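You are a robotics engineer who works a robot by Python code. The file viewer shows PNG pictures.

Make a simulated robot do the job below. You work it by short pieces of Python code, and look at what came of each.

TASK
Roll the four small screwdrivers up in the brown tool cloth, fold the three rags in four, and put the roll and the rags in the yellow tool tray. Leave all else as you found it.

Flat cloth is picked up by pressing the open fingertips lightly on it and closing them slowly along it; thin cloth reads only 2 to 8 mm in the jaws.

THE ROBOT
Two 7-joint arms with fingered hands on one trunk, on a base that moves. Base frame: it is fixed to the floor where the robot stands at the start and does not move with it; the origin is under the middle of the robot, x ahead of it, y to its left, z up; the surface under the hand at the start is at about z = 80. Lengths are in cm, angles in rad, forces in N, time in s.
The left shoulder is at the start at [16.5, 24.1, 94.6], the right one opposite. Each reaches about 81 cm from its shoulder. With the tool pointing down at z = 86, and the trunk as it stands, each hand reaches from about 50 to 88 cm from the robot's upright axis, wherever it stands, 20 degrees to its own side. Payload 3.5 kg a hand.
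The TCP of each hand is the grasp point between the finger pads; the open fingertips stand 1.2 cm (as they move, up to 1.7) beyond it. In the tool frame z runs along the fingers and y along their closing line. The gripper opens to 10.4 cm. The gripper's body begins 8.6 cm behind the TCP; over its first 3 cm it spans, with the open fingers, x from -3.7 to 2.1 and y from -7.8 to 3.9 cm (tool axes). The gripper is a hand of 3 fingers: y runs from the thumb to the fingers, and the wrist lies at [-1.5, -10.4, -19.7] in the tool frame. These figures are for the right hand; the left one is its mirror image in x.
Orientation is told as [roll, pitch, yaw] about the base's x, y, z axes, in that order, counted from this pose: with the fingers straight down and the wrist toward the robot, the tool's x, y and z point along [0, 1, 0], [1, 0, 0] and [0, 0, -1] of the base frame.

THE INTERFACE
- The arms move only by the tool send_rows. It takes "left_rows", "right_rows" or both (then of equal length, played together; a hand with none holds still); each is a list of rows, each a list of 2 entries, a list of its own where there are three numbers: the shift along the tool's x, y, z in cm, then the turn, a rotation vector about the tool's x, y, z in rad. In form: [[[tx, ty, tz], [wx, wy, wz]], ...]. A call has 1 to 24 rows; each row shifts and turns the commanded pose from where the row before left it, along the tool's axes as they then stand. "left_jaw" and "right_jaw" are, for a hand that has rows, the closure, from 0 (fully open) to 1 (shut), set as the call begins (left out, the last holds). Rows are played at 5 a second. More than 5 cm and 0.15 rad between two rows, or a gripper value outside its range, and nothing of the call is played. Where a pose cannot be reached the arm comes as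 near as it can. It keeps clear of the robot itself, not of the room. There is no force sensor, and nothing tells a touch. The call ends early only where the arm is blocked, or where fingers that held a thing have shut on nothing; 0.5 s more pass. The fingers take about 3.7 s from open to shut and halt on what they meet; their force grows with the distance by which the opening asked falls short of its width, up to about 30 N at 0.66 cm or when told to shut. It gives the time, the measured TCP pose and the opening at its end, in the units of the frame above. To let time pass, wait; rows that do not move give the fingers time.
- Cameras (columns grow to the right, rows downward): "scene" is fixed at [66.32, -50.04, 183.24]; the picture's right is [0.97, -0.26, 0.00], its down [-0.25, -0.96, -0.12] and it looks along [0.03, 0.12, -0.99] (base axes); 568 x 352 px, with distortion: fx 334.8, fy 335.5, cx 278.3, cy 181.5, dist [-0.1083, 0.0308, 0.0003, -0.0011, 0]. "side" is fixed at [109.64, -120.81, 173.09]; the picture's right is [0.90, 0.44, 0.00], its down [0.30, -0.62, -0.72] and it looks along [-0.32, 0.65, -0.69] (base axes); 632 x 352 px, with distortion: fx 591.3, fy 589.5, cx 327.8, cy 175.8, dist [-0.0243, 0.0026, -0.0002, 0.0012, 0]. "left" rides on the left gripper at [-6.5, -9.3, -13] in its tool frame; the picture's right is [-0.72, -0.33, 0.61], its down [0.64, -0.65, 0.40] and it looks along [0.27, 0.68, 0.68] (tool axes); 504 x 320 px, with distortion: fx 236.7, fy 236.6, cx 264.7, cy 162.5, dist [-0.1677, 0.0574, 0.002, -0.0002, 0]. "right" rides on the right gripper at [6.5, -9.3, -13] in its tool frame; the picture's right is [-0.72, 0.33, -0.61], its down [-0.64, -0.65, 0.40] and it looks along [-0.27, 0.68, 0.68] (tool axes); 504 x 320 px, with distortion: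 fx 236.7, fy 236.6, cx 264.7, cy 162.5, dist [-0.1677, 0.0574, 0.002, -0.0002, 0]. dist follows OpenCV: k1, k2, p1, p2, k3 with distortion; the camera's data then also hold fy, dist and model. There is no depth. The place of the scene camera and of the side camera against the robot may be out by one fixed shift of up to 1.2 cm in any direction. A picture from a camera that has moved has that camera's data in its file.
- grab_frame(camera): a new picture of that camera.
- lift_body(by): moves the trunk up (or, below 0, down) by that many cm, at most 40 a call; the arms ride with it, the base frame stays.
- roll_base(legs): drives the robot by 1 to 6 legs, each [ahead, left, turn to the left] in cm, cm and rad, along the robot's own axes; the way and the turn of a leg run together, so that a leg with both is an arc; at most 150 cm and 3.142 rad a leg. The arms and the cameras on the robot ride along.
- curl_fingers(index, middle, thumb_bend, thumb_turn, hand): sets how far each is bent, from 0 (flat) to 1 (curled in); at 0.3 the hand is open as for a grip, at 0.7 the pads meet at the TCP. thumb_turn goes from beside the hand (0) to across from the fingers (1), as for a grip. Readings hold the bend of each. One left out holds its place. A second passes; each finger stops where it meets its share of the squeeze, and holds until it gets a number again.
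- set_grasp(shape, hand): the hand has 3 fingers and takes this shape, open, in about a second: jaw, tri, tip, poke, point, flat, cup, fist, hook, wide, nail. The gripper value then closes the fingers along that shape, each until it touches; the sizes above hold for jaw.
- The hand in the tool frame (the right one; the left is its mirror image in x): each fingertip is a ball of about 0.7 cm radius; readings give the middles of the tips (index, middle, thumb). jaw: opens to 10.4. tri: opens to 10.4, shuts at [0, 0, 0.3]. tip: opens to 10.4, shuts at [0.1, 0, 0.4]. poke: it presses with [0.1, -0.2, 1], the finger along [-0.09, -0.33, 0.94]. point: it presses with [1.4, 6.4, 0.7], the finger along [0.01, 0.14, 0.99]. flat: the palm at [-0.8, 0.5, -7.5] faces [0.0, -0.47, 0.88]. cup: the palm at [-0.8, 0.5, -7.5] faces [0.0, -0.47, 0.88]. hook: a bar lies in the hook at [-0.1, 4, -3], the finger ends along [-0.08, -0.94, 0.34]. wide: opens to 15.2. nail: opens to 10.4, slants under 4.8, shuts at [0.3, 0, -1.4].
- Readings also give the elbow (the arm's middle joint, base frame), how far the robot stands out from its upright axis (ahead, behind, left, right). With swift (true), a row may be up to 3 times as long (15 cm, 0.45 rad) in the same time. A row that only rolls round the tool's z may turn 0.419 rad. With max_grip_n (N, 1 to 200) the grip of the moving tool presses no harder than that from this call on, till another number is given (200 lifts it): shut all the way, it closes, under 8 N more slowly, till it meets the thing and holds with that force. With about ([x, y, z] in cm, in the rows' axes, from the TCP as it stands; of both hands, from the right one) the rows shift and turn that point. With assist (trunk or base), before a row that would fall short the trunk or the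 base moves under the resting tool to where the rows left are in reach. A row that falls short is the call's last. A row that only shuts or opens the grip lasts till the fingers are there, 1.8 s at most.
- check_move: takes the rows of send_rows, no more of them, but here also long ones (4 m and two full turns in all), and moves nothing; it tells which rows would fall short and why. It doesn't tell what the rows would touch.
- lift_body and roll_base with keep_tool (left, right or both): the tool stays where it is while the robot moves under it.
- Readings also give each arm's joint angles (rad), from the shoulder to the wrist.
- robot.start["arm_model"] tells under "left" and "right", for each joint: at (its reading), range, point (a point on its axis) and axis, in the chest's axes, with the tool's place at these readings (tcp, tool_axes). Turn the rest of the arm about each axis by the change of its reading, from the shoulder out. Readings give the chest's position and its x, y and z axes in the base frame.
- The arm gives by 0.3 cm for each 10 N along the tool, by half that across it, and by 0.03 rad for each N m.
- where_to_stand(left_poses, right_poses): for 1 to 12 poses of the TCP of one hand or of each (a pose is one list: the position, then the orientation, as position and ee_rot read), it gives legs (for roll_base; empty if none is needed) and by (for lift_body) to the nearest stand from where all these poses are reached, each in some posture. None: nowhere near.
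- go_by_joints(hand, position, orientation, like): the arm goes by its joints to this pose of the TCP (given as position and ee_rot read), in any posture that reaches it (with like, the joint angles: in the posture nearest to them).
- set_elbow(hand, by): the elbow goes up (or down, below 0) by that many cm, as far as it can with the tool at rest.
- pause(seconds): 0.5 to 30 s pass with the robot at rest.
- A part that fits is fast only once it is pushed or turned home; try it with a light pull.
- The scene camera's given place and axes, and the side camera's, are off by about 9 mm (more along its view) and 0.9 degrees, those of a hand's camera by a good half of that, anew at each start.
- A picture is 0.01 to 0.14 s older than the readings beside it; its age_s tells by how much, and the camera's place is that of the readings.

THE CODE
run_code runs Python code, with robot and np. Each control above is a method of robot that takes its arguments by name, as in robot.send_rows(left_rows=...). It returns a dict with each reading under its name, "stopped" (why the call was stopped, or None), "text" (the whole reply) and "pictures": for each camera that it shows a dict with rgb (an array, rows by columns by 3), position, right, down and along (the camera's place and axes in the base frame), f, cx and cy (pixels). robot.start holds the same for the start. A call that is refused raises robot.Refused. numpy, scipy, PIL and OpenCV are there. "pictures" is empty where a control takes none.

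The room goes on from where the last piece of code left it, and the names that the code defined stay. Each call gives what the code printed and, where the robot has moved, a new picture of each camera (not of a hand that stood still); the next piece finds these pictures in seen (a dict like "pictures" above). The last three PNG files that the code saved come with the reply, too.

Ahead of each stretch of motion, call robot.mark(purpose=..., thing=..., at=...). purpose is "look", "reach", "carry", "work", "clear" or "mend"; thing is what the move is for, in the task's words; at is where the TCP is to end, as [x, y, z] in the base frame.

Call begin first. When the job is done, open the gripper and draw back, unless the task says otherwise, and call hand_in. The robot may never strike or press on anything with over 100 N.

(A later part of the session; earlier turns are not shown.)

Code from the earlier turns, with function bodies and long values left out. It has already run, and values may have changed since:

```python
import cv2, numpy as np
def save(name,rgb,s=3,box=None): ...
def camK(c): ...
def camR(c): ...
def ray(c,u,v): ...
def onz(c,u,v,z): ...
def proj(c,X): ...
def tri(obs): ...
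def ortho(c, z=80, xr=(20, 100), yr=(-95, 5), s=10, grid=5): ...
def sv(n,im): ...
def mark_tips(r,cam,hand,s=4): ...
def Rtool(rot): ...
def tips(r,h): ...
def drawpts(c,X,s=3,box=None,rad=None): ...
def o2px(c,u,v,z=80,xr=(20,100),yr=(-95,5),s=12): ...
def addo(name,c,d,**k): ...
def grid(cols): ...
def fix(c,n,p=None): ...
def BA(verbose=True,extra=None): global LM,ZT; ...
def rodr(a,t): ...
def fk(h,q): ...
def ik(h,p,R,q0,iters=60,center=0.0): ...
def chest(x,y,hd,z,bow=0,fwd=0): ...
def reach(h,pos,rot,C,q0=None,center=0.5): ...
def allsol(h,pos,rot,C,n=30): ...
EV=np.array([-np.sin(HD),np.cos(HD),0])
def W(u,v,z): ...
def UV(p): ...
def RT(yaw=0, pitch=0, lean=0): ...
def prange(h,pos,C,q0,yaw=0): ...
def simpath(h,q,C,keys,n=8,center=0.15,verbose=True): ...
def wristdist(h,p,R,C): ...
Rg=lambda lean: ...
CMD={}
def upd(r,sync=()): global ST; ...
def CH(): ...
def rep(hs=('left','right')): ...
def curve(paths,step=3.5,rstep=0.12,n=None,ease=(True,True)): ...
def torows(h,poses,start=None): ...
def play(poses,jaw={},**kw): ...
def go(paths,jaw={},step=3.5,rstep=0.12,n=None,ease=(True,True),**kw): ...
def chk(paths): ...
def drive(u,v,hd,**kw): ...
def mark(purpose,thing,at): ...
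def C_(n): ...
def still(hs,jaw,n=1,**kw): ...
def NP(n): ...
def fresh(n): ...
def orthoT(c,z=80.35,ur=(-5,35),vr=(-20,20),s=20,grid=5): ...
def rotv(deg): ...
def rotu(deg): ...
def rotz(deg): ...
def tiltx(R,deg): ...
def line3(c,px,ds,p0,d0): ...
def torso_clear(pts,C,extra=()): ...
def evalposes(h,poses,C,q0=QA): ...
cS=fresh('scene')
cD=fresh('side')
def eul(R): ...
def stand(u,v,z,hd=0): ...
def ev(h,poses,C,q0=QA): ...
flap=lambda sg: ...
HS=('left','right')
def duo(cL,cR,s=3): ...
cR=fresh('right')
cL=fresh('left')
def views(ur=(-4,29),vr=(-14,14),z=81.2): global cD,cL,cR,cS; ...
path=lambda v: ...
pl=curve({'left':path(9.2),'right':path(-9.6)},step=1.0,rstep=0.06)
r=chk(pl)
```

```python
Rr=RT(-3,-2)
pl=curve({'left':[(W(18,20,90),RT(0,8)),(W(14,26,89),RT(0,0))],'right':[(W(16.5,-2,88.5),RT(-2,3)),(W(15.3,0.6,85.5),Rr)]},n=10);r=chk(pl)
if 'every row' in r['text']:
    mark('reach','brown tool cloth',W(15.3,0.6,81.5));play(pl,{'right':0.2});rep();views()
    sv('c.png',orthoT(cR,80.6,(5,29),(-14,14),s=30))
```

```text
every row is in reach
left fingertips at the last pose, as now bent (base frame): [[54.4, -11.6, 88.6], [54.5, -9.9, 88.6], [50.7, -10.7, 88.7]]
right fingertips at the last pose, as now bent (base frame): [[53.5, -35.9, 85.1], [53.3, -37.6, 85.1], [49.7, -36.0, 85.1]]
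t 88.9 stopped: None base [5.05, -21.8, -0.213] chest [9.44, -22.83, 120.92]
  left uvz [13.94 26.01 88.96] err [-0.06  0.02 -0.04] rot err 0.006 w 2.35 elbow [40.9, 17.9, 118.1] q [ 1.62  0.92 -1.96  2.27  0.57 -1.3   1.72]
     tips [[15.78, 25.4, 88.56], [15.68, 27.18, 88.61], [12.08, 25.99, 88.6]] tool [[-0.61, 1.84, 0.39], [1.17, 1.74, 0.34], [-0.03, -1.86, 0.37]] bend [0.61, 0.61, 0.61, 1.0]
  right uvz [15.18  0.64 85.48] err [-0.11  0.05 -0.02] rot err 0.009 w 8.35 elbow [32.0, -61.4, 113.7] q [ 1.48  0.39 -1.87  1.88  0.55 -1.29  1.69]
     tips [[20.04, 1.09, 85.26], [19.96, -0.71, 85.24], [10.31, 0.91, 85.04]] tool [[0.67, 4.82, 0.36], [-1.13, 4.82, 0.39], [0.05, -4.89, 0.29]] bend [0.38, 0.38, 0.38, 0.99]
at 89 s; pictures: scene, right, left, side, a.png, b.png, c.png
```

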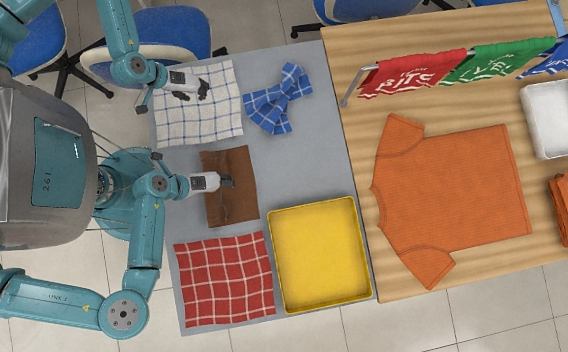

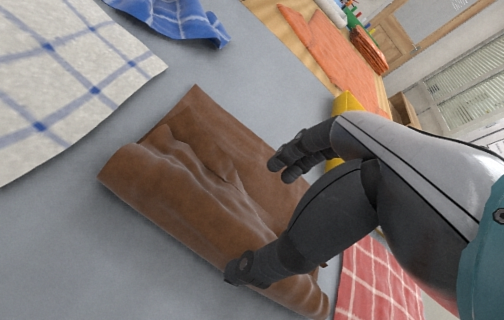

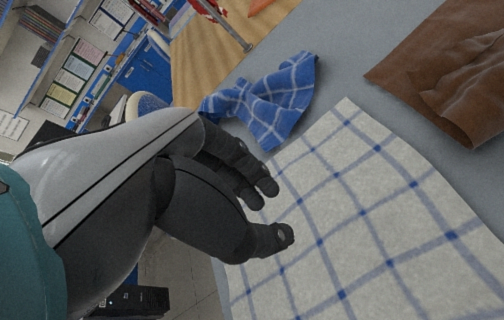

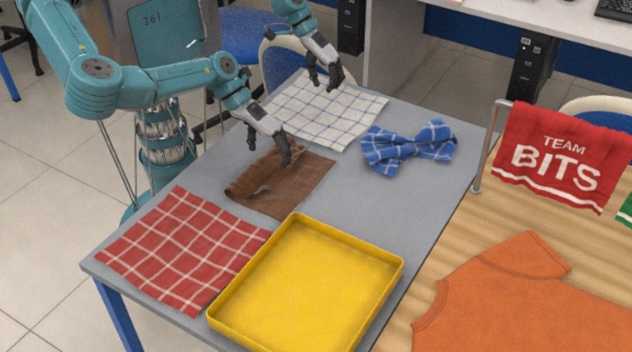

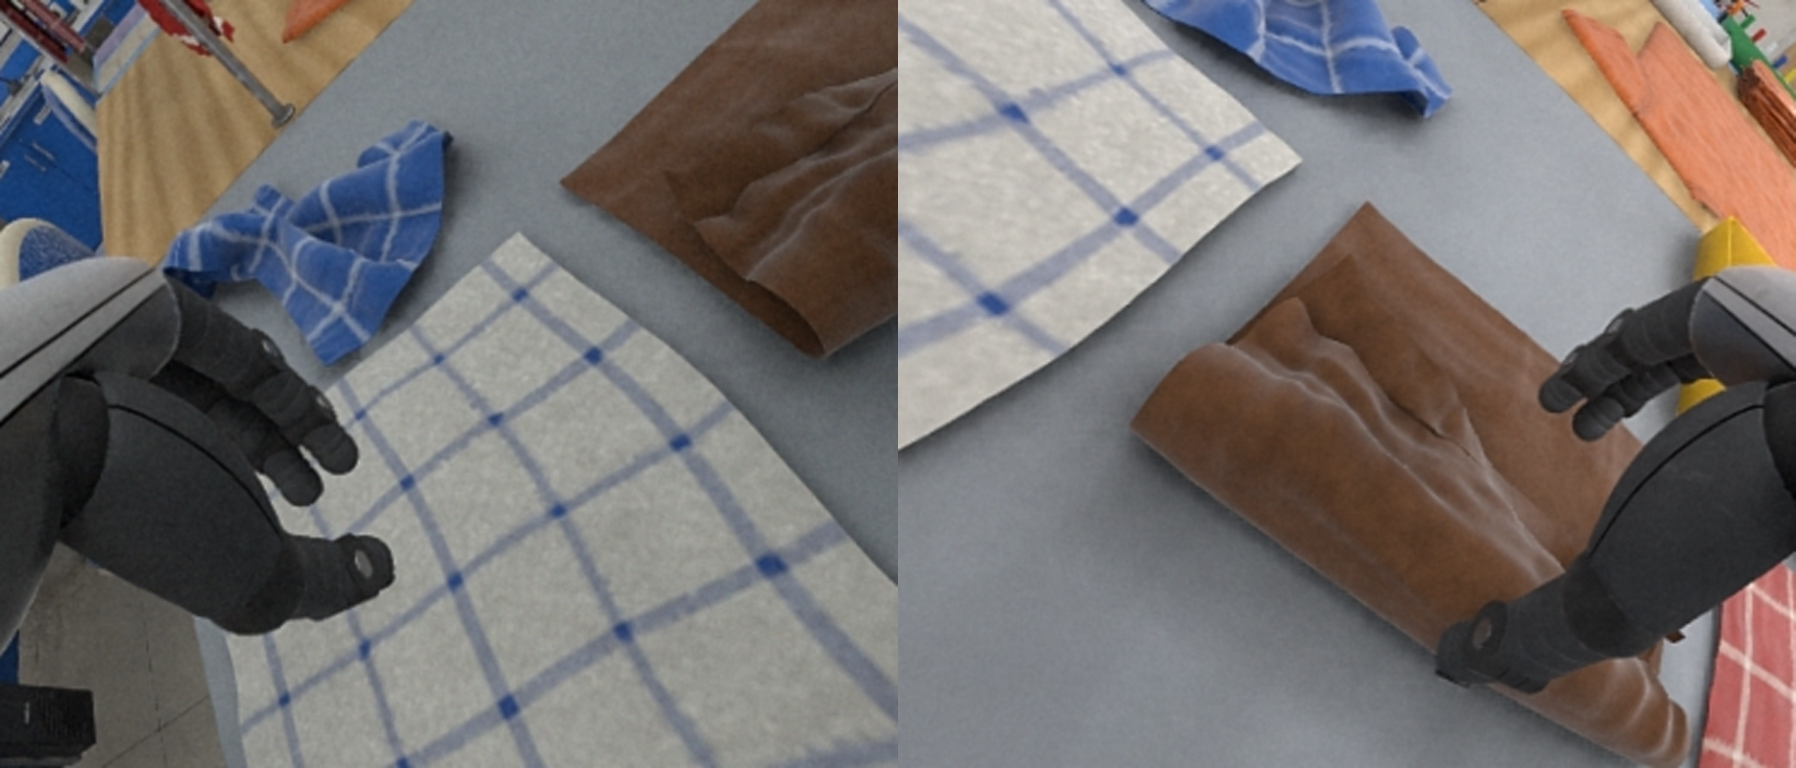

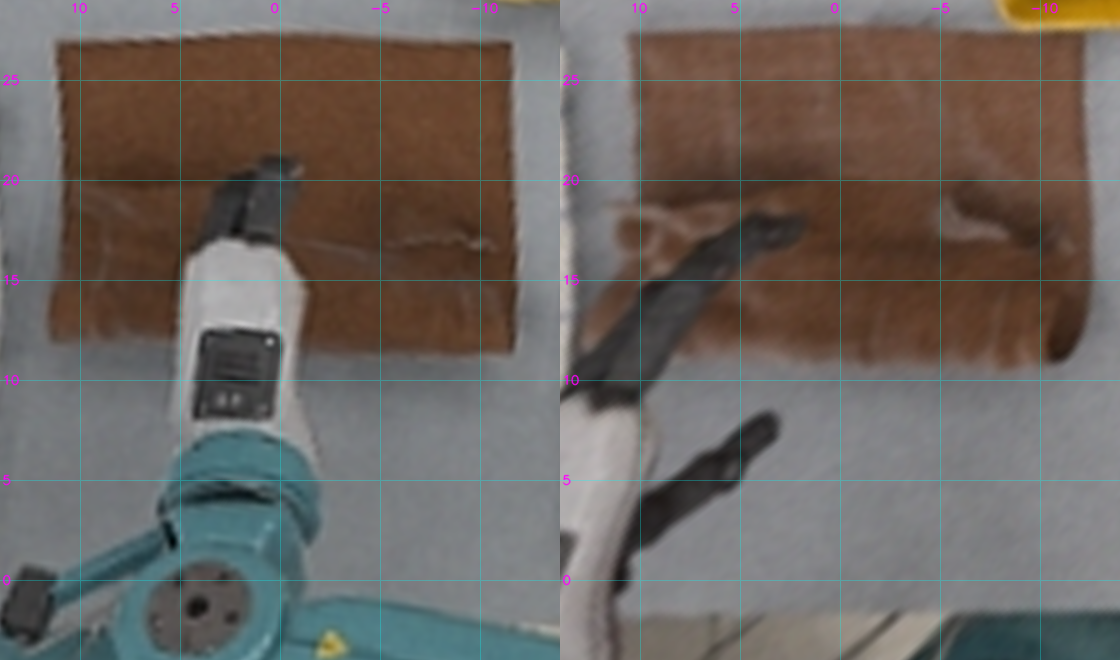

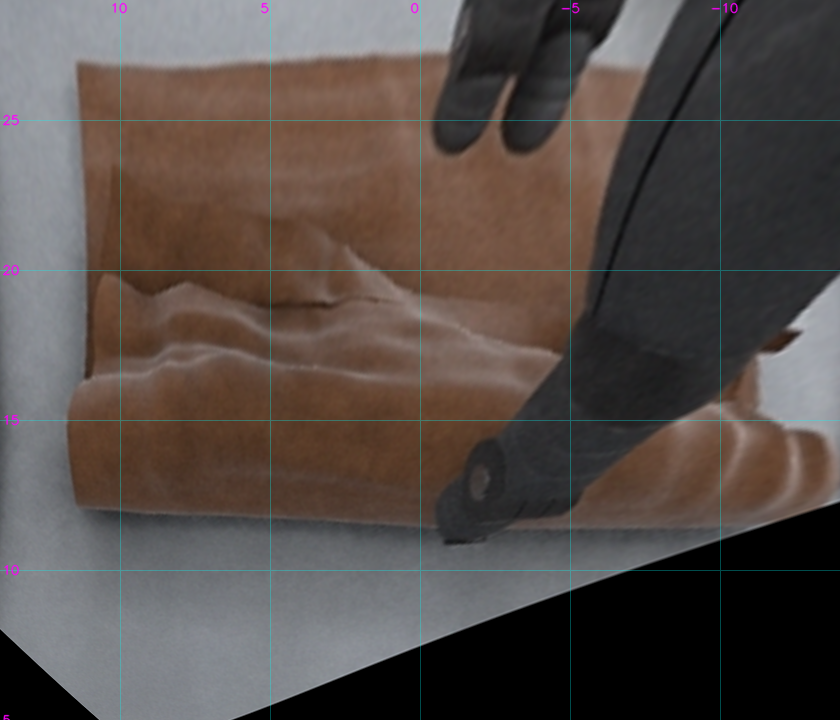

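```python
Rr=RT(-3,0)
go({'right':[(W(15.45,0.6,81.52),Rr)]},n=5);rep(['right'])
mark('work','brown tool cloth',W(13.9,0.6,81.52))
play({'right':[(W(15.45-d,0.6+d*.05,81.52),Rr) for d in(.25,.5,.75,1.0,1.25,1.45,1.55,1.55,1.55,1.55)]},{'right':1},max_grip_n=10);rep(['right']);views()
```

```text
t 90.2 stopped: None base [5.05, -21.8, -0.213] chest [9.44, -22.84, 120.91]
  right uvz [15.34  0.7  81.49] err [-0.1   0.11 -0.03] rot err 0.006 w 8.35 elbow [31.7, -60.6, 111.4] q [ 1.4   0.36 -1.88  1.77  0.51 -1.23  1.68]
     tips [[20.18, 1.15, 81.12], [20.1, -0.65, 81.09], [10.46, 0.98, 81.21]] tool [[0.67, 4.82, 0.36], [-1.13, 4.82, 0.39], [0.05, -4.89, 0.29]] bend [0.38, 0.38, 0.38, 0.99]
t 92.7 stopped: None base [5.05, -21.8, -0.213] chest [9.44, -22.83, 120.95]
  right uvz [13.84  0.73 81.48] err [-0.05  0.06 -0.04] rot err 0.005 w 4.64 elbow [31.5, -60.9, 111.5] q [ 1.41  0.38 -1.9   1.83  0.49 -1.26  1.72]
     tips [[16.77, 1.26, 81.1], [16.65, -0.56, 81.11], [10.42, 0.97, 81.2]] tool [[0.67, 2.9, 0.38], [-1.15, 2.87, 0.37], [0.08, -3.43, 0.28]] bend [0.53, 0.54, 0.52, 1.0]
at 93 s; pictures: scene, right, side, a.png, b.png
```

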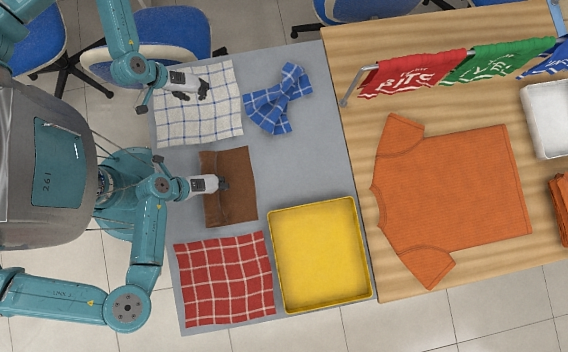

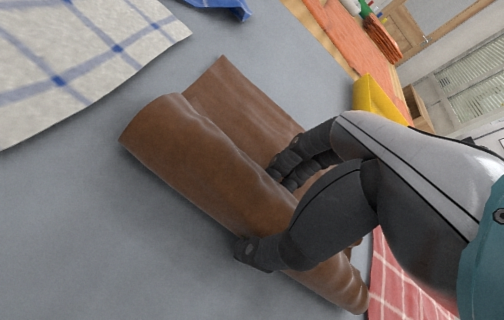

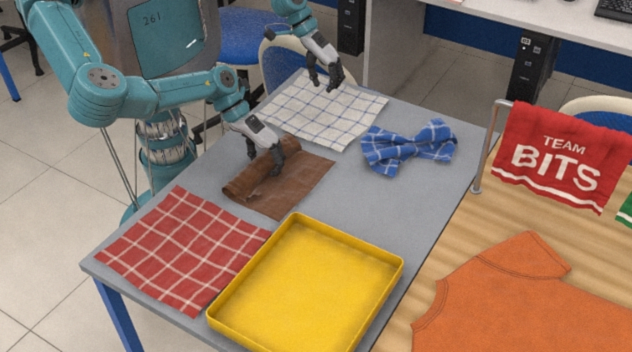

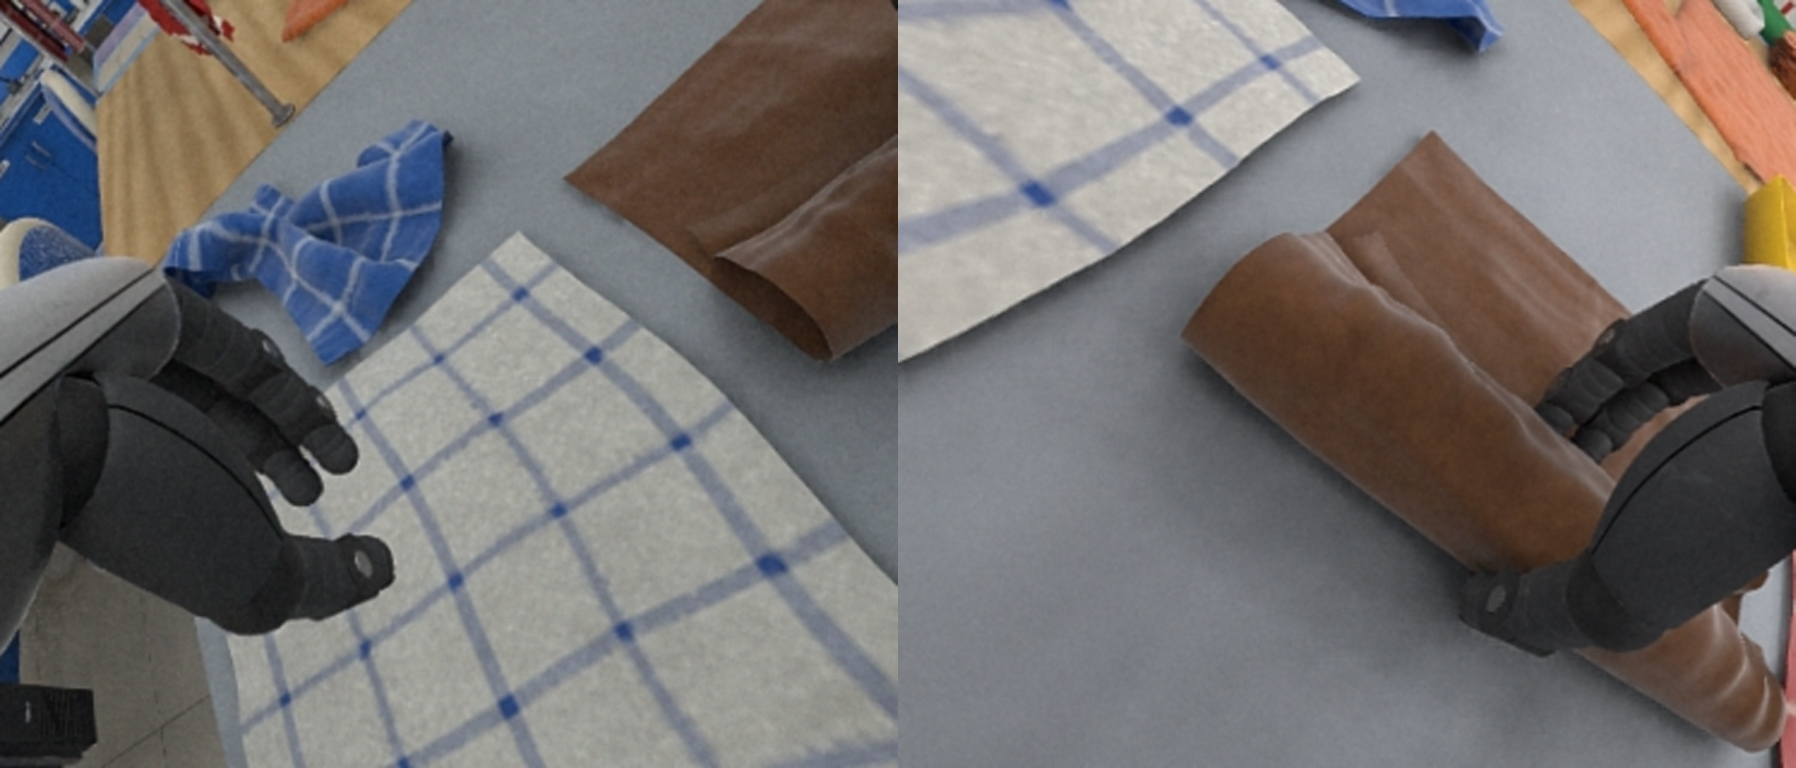

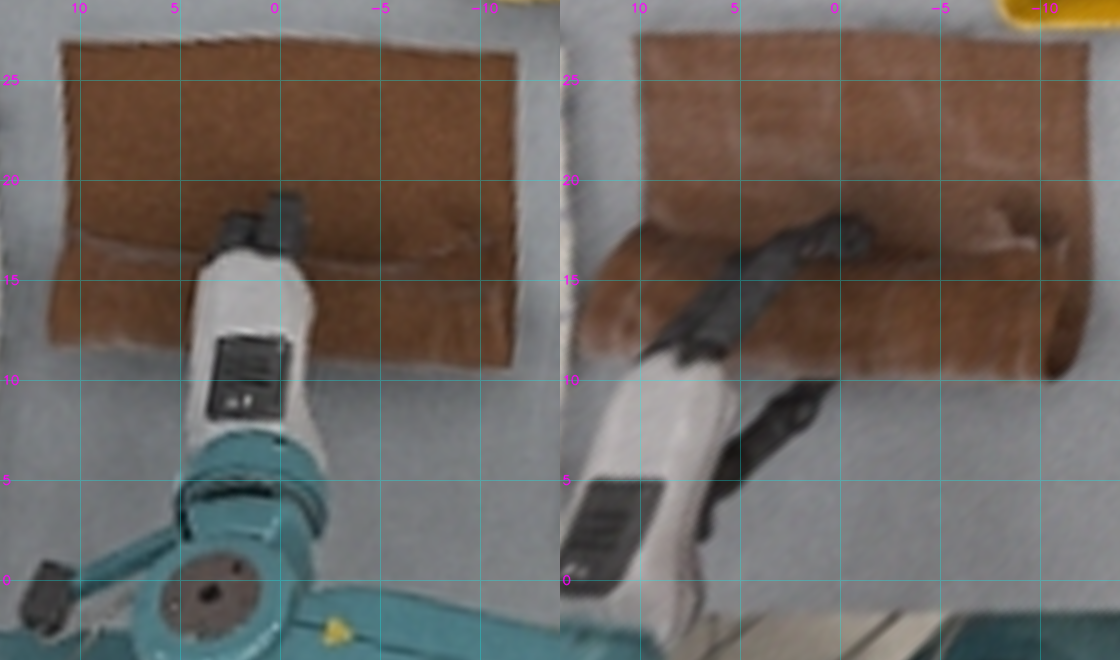

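```python
def handmodel(h,p,R,g=3.0):
    S_=[(0.6,g,.4,.75),(-1.1,g,.4,.75),(0,-g,.3,.85),(.9,g+.8,-2,.95),(-1.3,g+.8,-2,.95),(1.1,g*.6+2.4,-4.6,1),(-1.6,g*.6+2.4,-4.6,1),(.4,-g-.9,-2.6,1.2),(.6,-5,-6.5,1.8),(-.8,1,-9,2.9),(-.8,-3.5,-11.5,3),(-1.2,-7,-15.5,4),(-1.5,-10.4,-19.7,6),(6.5,-9.3,-13,2.6),(3.3,-8.5,-15,1.5)]
    A=np.array(S_,float)
    if h=='left': A[:,0]*=-1
    return p+A[:,:3]@R.T,A[:,3]
def handgap(Lp,Rp_,gl=3,gr=3):
    a,ra=handmodel('left',*Lp,gl);b,rb=handmodel('right',*Rp_,gr)
    D=np.linalg.norm(a[:,None]-b[None],axis=2)-ra[:,None]-rb[None];i=np.unravel_index(D.argmin(),D.shape);return round(float(D.min()),1),int(i[0]),int(i[1])
def RP(pitch,yaw=-3,lean=0): # yaw about z after pitch: turning axis follows the roll's own axis
    return rotz(yaw)@RT(0,pitch,lean)
Ft=np.array([0,2.88,0.38])
def rstroke(a,F): R=RP(a);return (W(F[0],0.7,F[1])-R@Ft,R)
keysR=[rstroke(a,(16.75-3.5*a/55,81.14+0.45*min(1,a/25))) for a in(14,28,42,55)]
RLg=RP(-25,-3,-15);pLg=W(10.3,5.8,85.2)
pre=pLg-RLg[:,2]*6+EV*1.5
keysL=[(W(12,24,89.5),RP(-5,-1,-3)),(W(10,19,90.3),RP(-13,-2,-8)),(W(8.5,14,90.6),RP(-21,-3,-13)),(pre,RLg)]
pl=curve({'left':keysL,'right':keysR},step=3,rstep=0.075)
print(len(pl['left']),[handgap(a,b,4,3)[0] for a,b in zip(pl['left'],pl['right'])],handgap((pLg,RLg),keysR[-1],4,3),handgap((pLg,RLg),keysR[-1],2.3,3))
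print(UV(keysR[-1][0]),UV(pre))
r=chk({'left':pl['left']+[(pre+(pLg-pre)*.5,RLg),(pLg,RLg)],'right':pl['right']+[keysR[-1]]*2})
```

```text
15 [8.6, 8.2, 7.9, 8.0, 8.3, 8.8, 8.6, 7.1, 5.7, 4.7, 4.0, 3.8, 3.9, 4.2, 4.3] (2.1, 5, 8) (2.1, 3, 7)
[11.91  0.77 84.17] [ 7.94  8.98 90.45]
every row is in reach
left fingertips at the last pose, as now bent (base frame): [[48.8, -31.6, 85.8], [49.1, -30.0, 85.3], [45.5, -30.5, 84.1]]
right fingertips at the last pose, as now bent (base frame): [[49.6, -35.2, 81.5], [49.3, -37.0, 81.6], [46.0, -35.4, 86.8]]
at 96 s; pictures: scene, side
```

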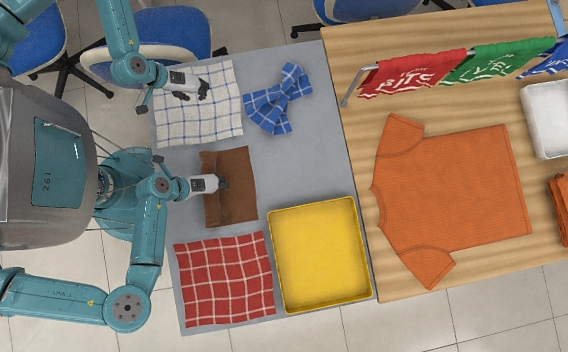

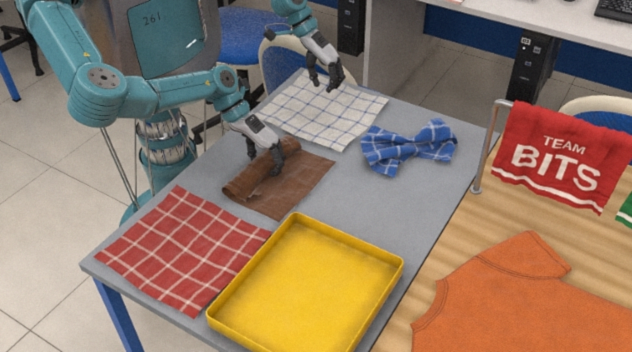

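```python
mark('work','brown tool cloth',keysR[-1][0])
play(pl,{'left':0.3});rep();views()
save('c.png',cD['rgb'],6,(200,110,360,230))
```

```text
t 99.4 stopped: None base [5.05, -21.8, -0.213] chest [9.44, -22.83, 120.94]
  left uvz [ 7.91  9.02 90.45] err [-0.02  0.05 -0.  ] rot err 0.001 w 7.25 elbow [43.9, 4.6, 108.7] q [ 1.31  0.42 -1.99  2.32 -0.15 -1.76  2.1 ]
     tips [[11.83, 8.13, 92.06], [12.17, 9.82, 91.69], [4.04, 9.18, 88.34]] tool [[-0.61, 4.27, 0.38], [1.15, 4.34, 0.36], [0.03, -4.4, 0.28]] bend [0.42, 0.42, 0.42, 0.99]
  right uvz [11.83  0.88 84.17] err [-0.07  0.11  0.  ] rot err 0.005 w 4.41 elbow [34.8, -52.1, 111.8] q [ 1.41  0.07 -1.67  0.88  1.64 -1.53  0.73]
     tips [[13.12, 1.39, 81.67], [12.96, -0.34, 81.61], [9.68, 0.96, 86.7]] tool [[0.57, 2.78, 0.39], [-1.16, 2.78, 0.48], [-0.02, -3.3, 0.32]] bend [0.54, 0.54, 0.52, 1.0]
at 99 s; pictures: scene, right, left, side, a.png, b.png, c.png
```

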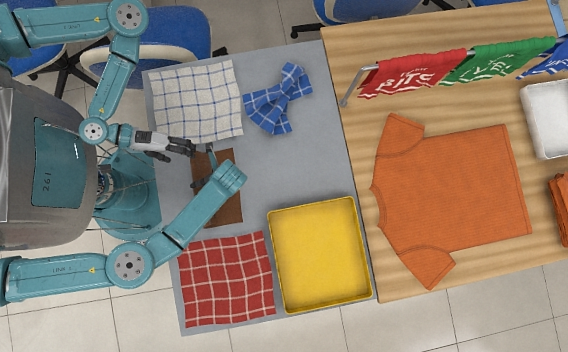

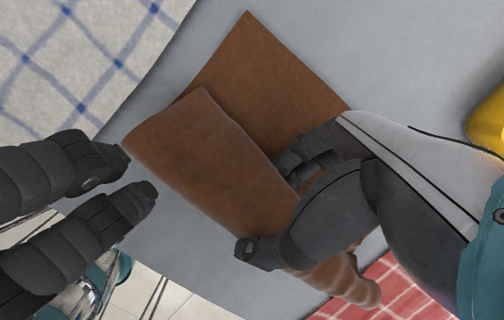

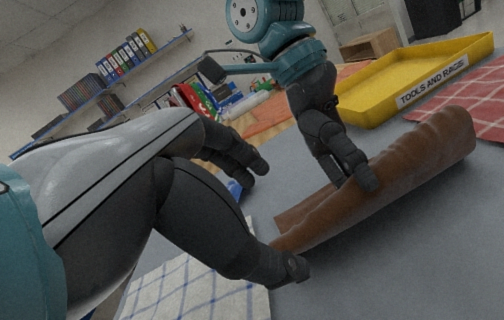

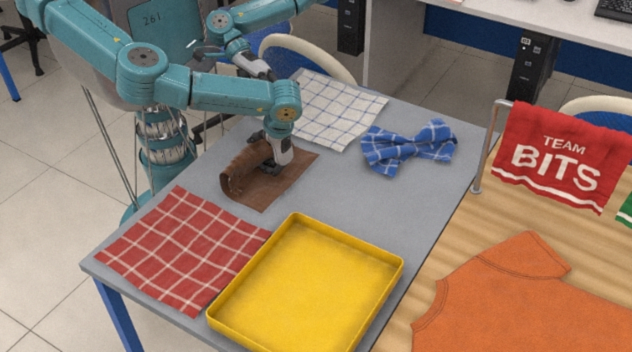

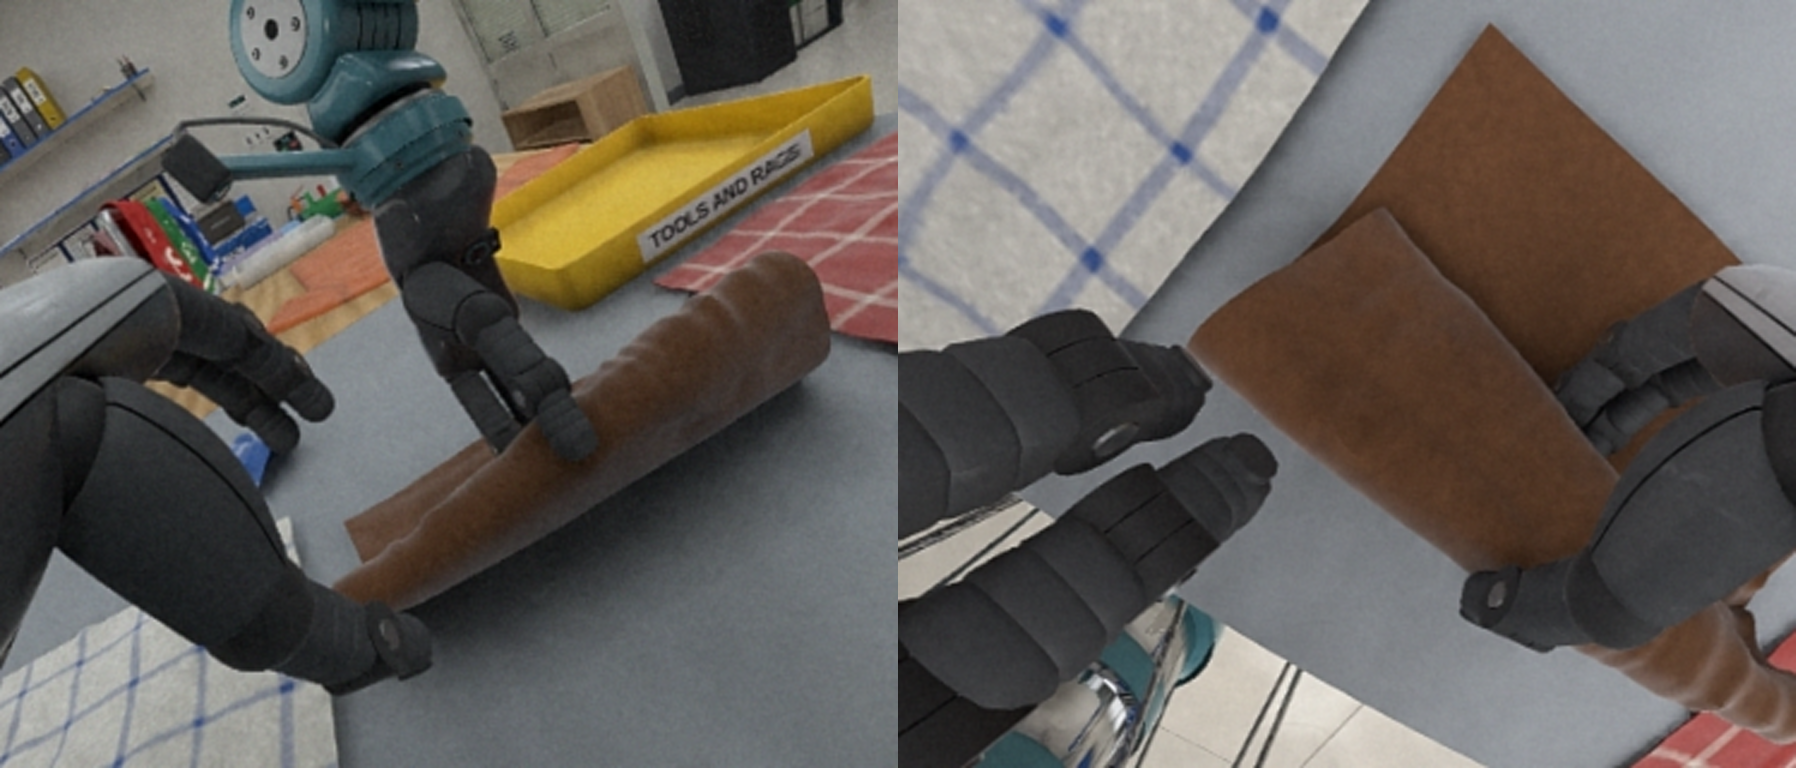

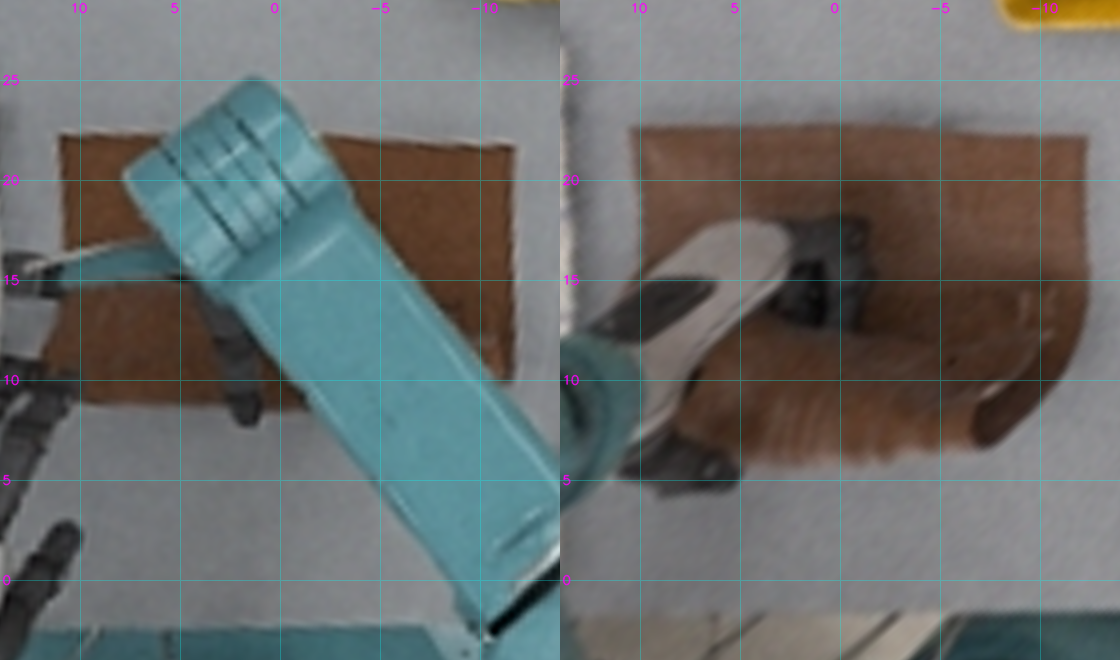

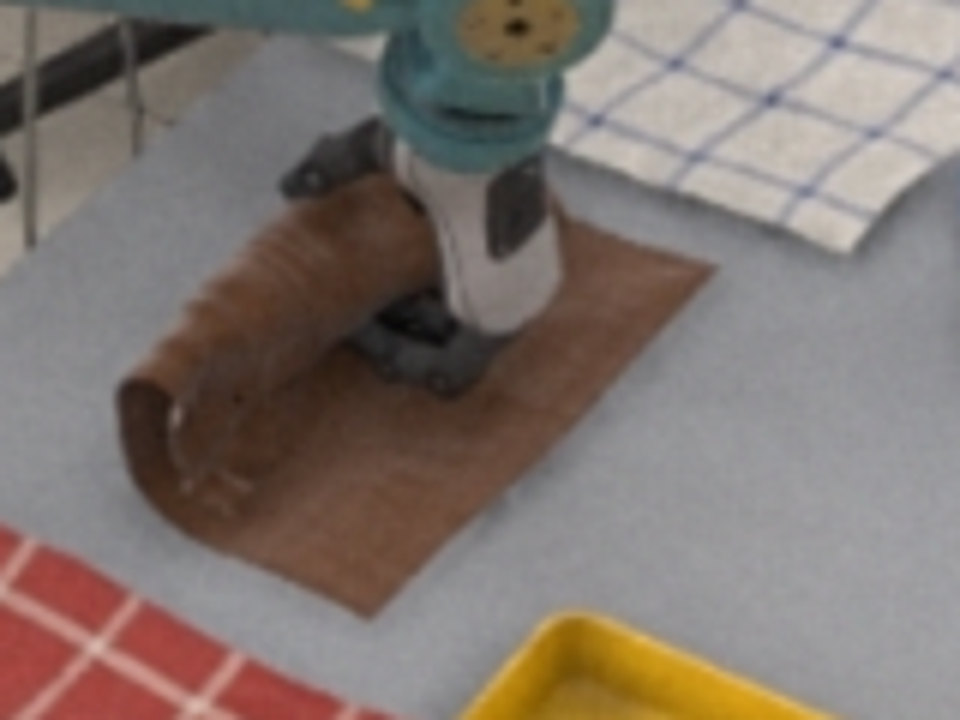

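```python
def drawcurves(c,curves,s=4,box=None,cols=[(255,0,255),(0,255,255),(0,255,0),(255,255,0),(255,0,0)]):
    im=c['rgb'];x0=y0=0
    if box: im=im[box[1]:box[3],box[0]:box[2]];x0,y0=box[:2]
    im=cv2.resize(im,None,fx=s,fy=s,interpolation=cv2.INTER_CUBIC)
    for k,X in enumerate(curves):
        p=((proj(c,np.array(X))-[x0,y0]+.5)*s).astype(np.int32);cv2.polylines(im,[p],False,cols[k%5],1,cv2.LINE_AA)
    return im
circ=lambda u,v,z,r:[W(u+r*np.cos(t),v,z+r*np.sin(t)) for t in np.linspace(0,2*np.pi,40)]
cv=[circ(11.3,5.8,83.6,2.2),circ(11.3,11,82.7,2.2)]
sv('a.png',drawcurves(cL,cv,5,(250,90,490,300)));sv('b.png',drawcurves(cR,cv,4,(100,50,400,320)))
sv('c.png',np.hstack([drawcurves(cD,cv,7,(210,125,330,220)),drawcurves(cS,cv,7,(170,135,260,230))]))
```

```text
at 99 s; pictures: a.png, b.png, c.png
```

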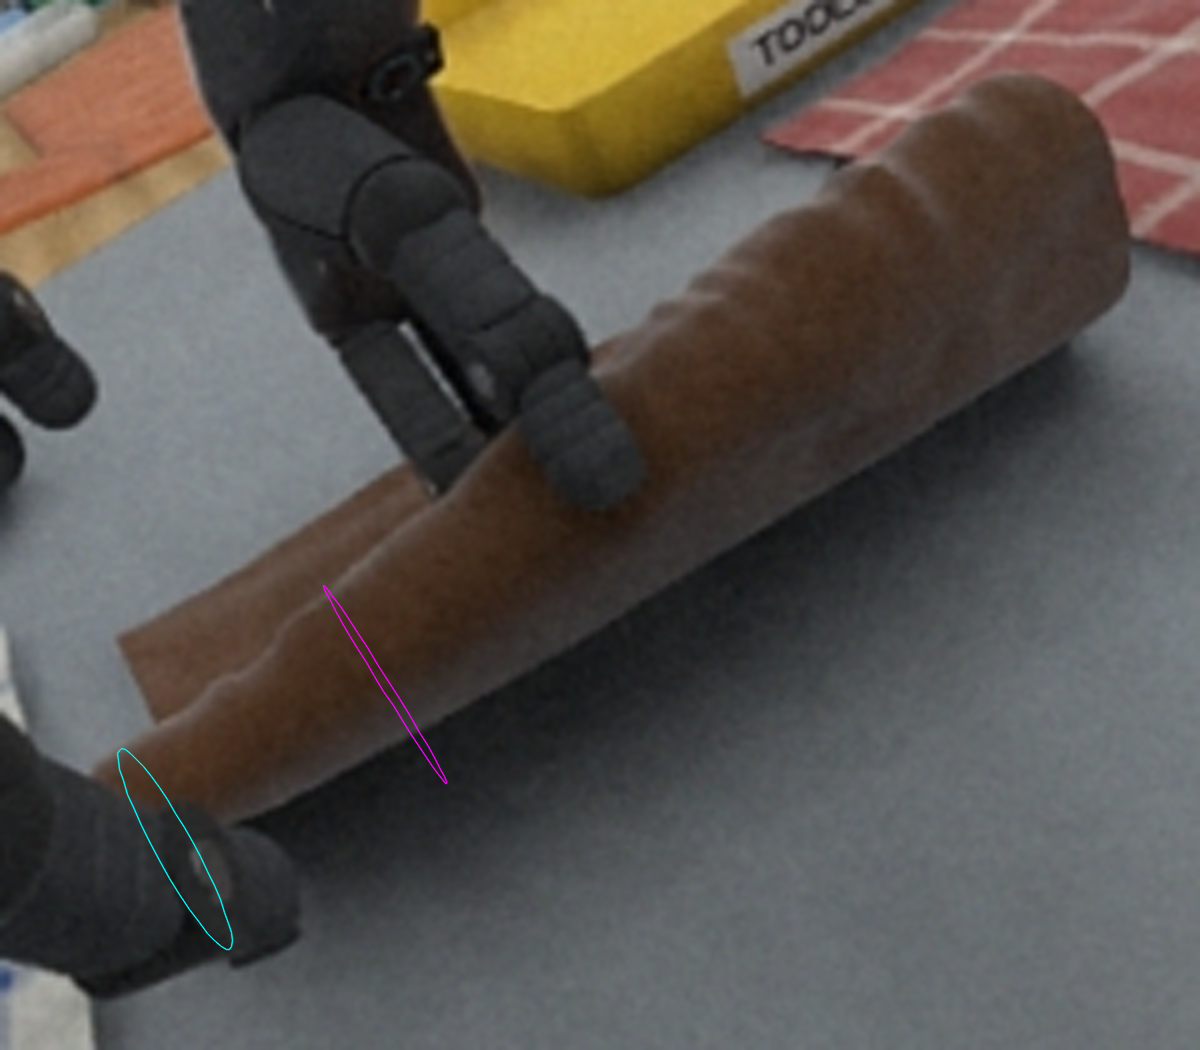

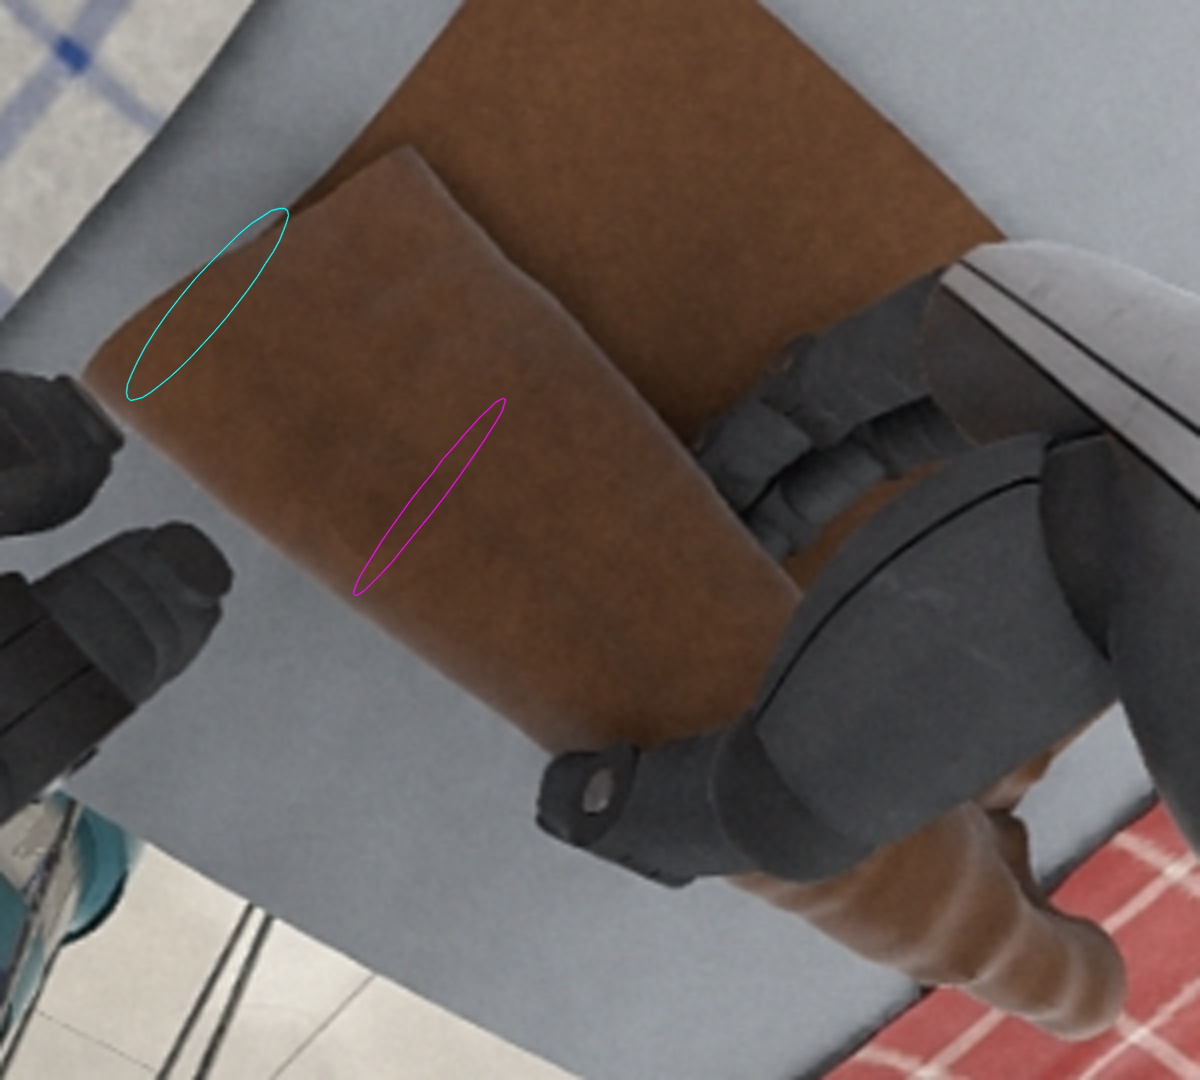

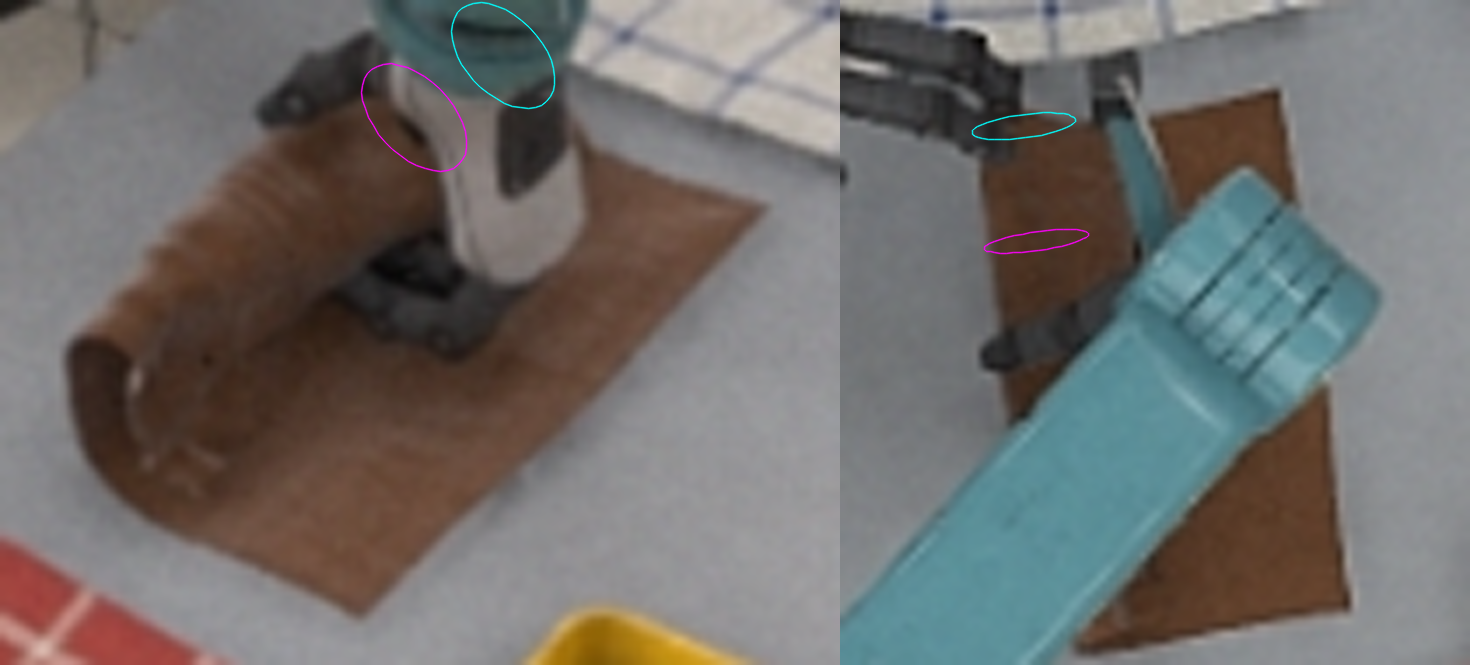

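```python
def uzplot(lines,pts=(),ur=(4,22),zr=(79,90),s=50):
    im=np.full((int((zr[1]-zr[0])*s),int((ur[1]-ur[0])*s),3),255,np.uint8);f=lambda u,z:(int((u-ur[0])*s),int((zr[1]-z)*s))
    for u in range(ur[0],ur[1]+1): cv2.line(im,f(u,zr[0]),f(u,zr[1]),(225,225,225),1);cv2.putText(im,str(u),f(u,zr[0]+.1),0,.45,(0,0,0))
    for z in range(zr[0],zr[1]+1): cv2.line(im,f(ur[0],z),f(ur[1],z),(225,225,225),1);cv2.putText(im,str(z),f(ur[0]+.05,z),0,.45,(0,0,0))
    for c,px,col in lines:
        o,d=ray(c,*px);a,b=UV(o),UV(o+d*200);cv2.line(im,f(a[0],a[2]),f(b[0],b[2]),col,2,cv2.LINE_AA);print(px,'v at z=83: %.1f'%UV(onz(c,*px,83))[1])
    for u,z,r in pts: cv2.circle(im,f(u,z),int(r*s),(0,0,0),1,cv2.LINE_AA)
    return im
L=[(cL,(250+335/5,90+585/5),(255,0,0)),(cL,(250+412/5,90+735/5),(255,0,0)),(cR,(100+350/4,50+598/4),(0,160,0)),(cR,(100+578/4,50+325/4),(0,160,0)),(cS,(170+153/7,135+248/7),(0,0,255)),(cD,(210+350/7,125+100/7),(200,150,0)),(cD,(210+440/7,125+212/7),(200,150,0))]
sv('a.png',uzplot(L,[(13.05,81.65,.7),(9.68,86.7,.7)]))
print(UV(cL['position']),UV(cR['position']))
save('b.png',cD['rgb'],14,(215,160,275,210))
```

```text
(317.0, 207.0) v at z=83: 5.4
(332.4, 237.0) v at z=83: 5.9
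(187.5, 199.5) v at z=83: 5.6
(244.5, 131.25) v at z=83: 5.6
(191.85714285714286, 170.42857142857144) v at z=83: 5.8
(260.0, 139.28571428571428) v at z=83: 5.9
(272.85714285714283, 155.28571428571428) v at z=83: 2.8
[-6.44  6.79 99.66] [17.66  7.49 99.69]
at 99 s; pictures: a.png, b.png
```

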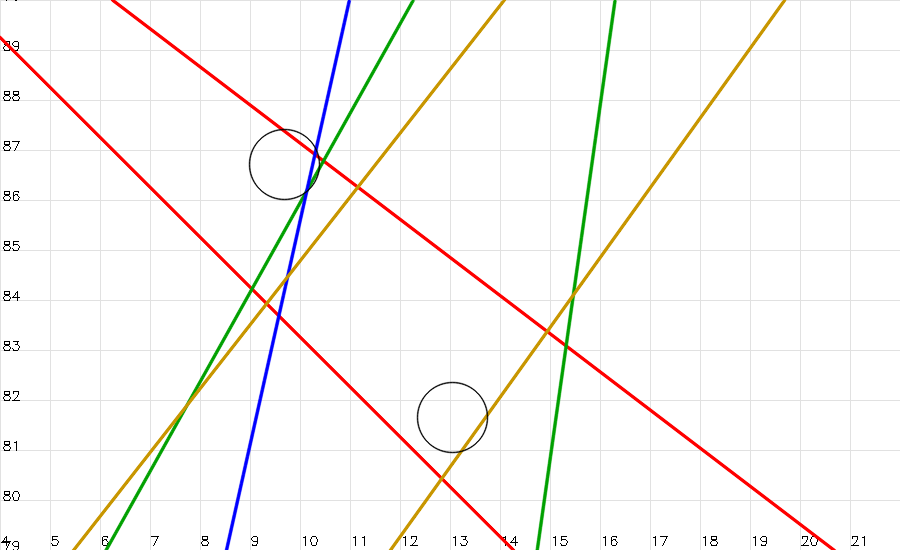

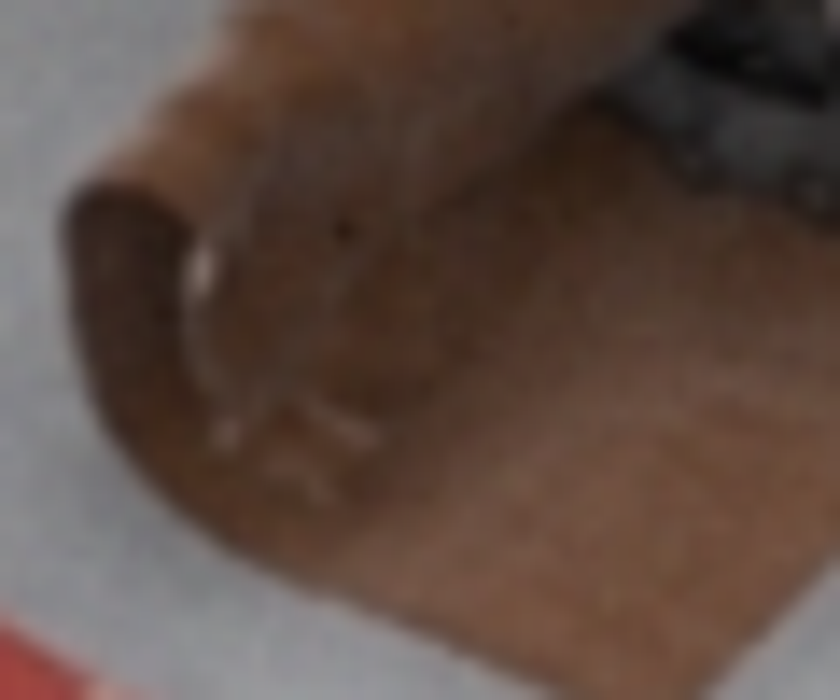

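```python
pLg=W(12.0,5.7,83.45)
pl=curve({'left':[(pLg-RLg[:,2]*3.5+EV*.3,RLg),(pLg,RLg)]},step=1.6)
print([handgap(a,CMD['right'],4.3,3)[0] for a in pl['left']],handgap(pl['left'][-1],CMD['right'],2.3,3));r=chk(pl)
if 'every row' in r['text']:
    mark('reach','brown tool cloth',pLg);play(pl);still(['left'],1.0,max_grip_n=10);rep();views()
    save('c.png',cD['rgb'],6,(200,110,360,230))
```

```text
[3.9, 3.6, 3.2, 2.7, 2.6, 2.2, 2.1, 2.1] (2.5, 5, 8)
every row is in reach
left fingertips at the last pose, as now bent (base frame): [[52.7, -32.1, 85.1], [53.1, -30.5, 84.7], [45.0, -30.4, 81.3]]
t 104.7 stopped: None base [5.05, -21.8, -0.213] chest [9.42, -22.82, 120.9]
  left uvz [12.03  5.8  83.63] err [0.04 0.1  0.18] rot err 0.003 w 0.23 elbow [43.1, 1.9, 106.5] q [ 1.24  0.33 -2.02  1.98 -0.2  -1.54  2.18]
     tips [[13.05, 5.05, 83.71], [12.95, 6.71, 83.16], [10.82, 5.86, 82.56]] tool [[-0.58, 0.99, 0.54], [1.12, 0.59, 0.52], [0.11, -1.55, 0.44]] bend [0.66, 0.7, 0.68, 1.0]
  right uvz [11.9   0.76 84.25] err [-0.01 -0.01  0.08] rot err 0.006 w 3.1 elbow [34.9, -52.1, 111.91] q [ 1.41  0.07 -1.67  0.87  1.64 -1.54  0.73]
     tips [[12.74, 1.23, 82.25], [12.82, -0.31, 82.41], [10.52, 0.83, 85.96]] tool [[0.51, 2.11, 0.47], [-1.02, 2.07, 0.26], [0.0, -2.19, 0.16]] bend [0.6, 0.59, 0.57, 1.0]
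at 105 s; pictures: scene, right, left, side, a.png, b.png, c.png
```

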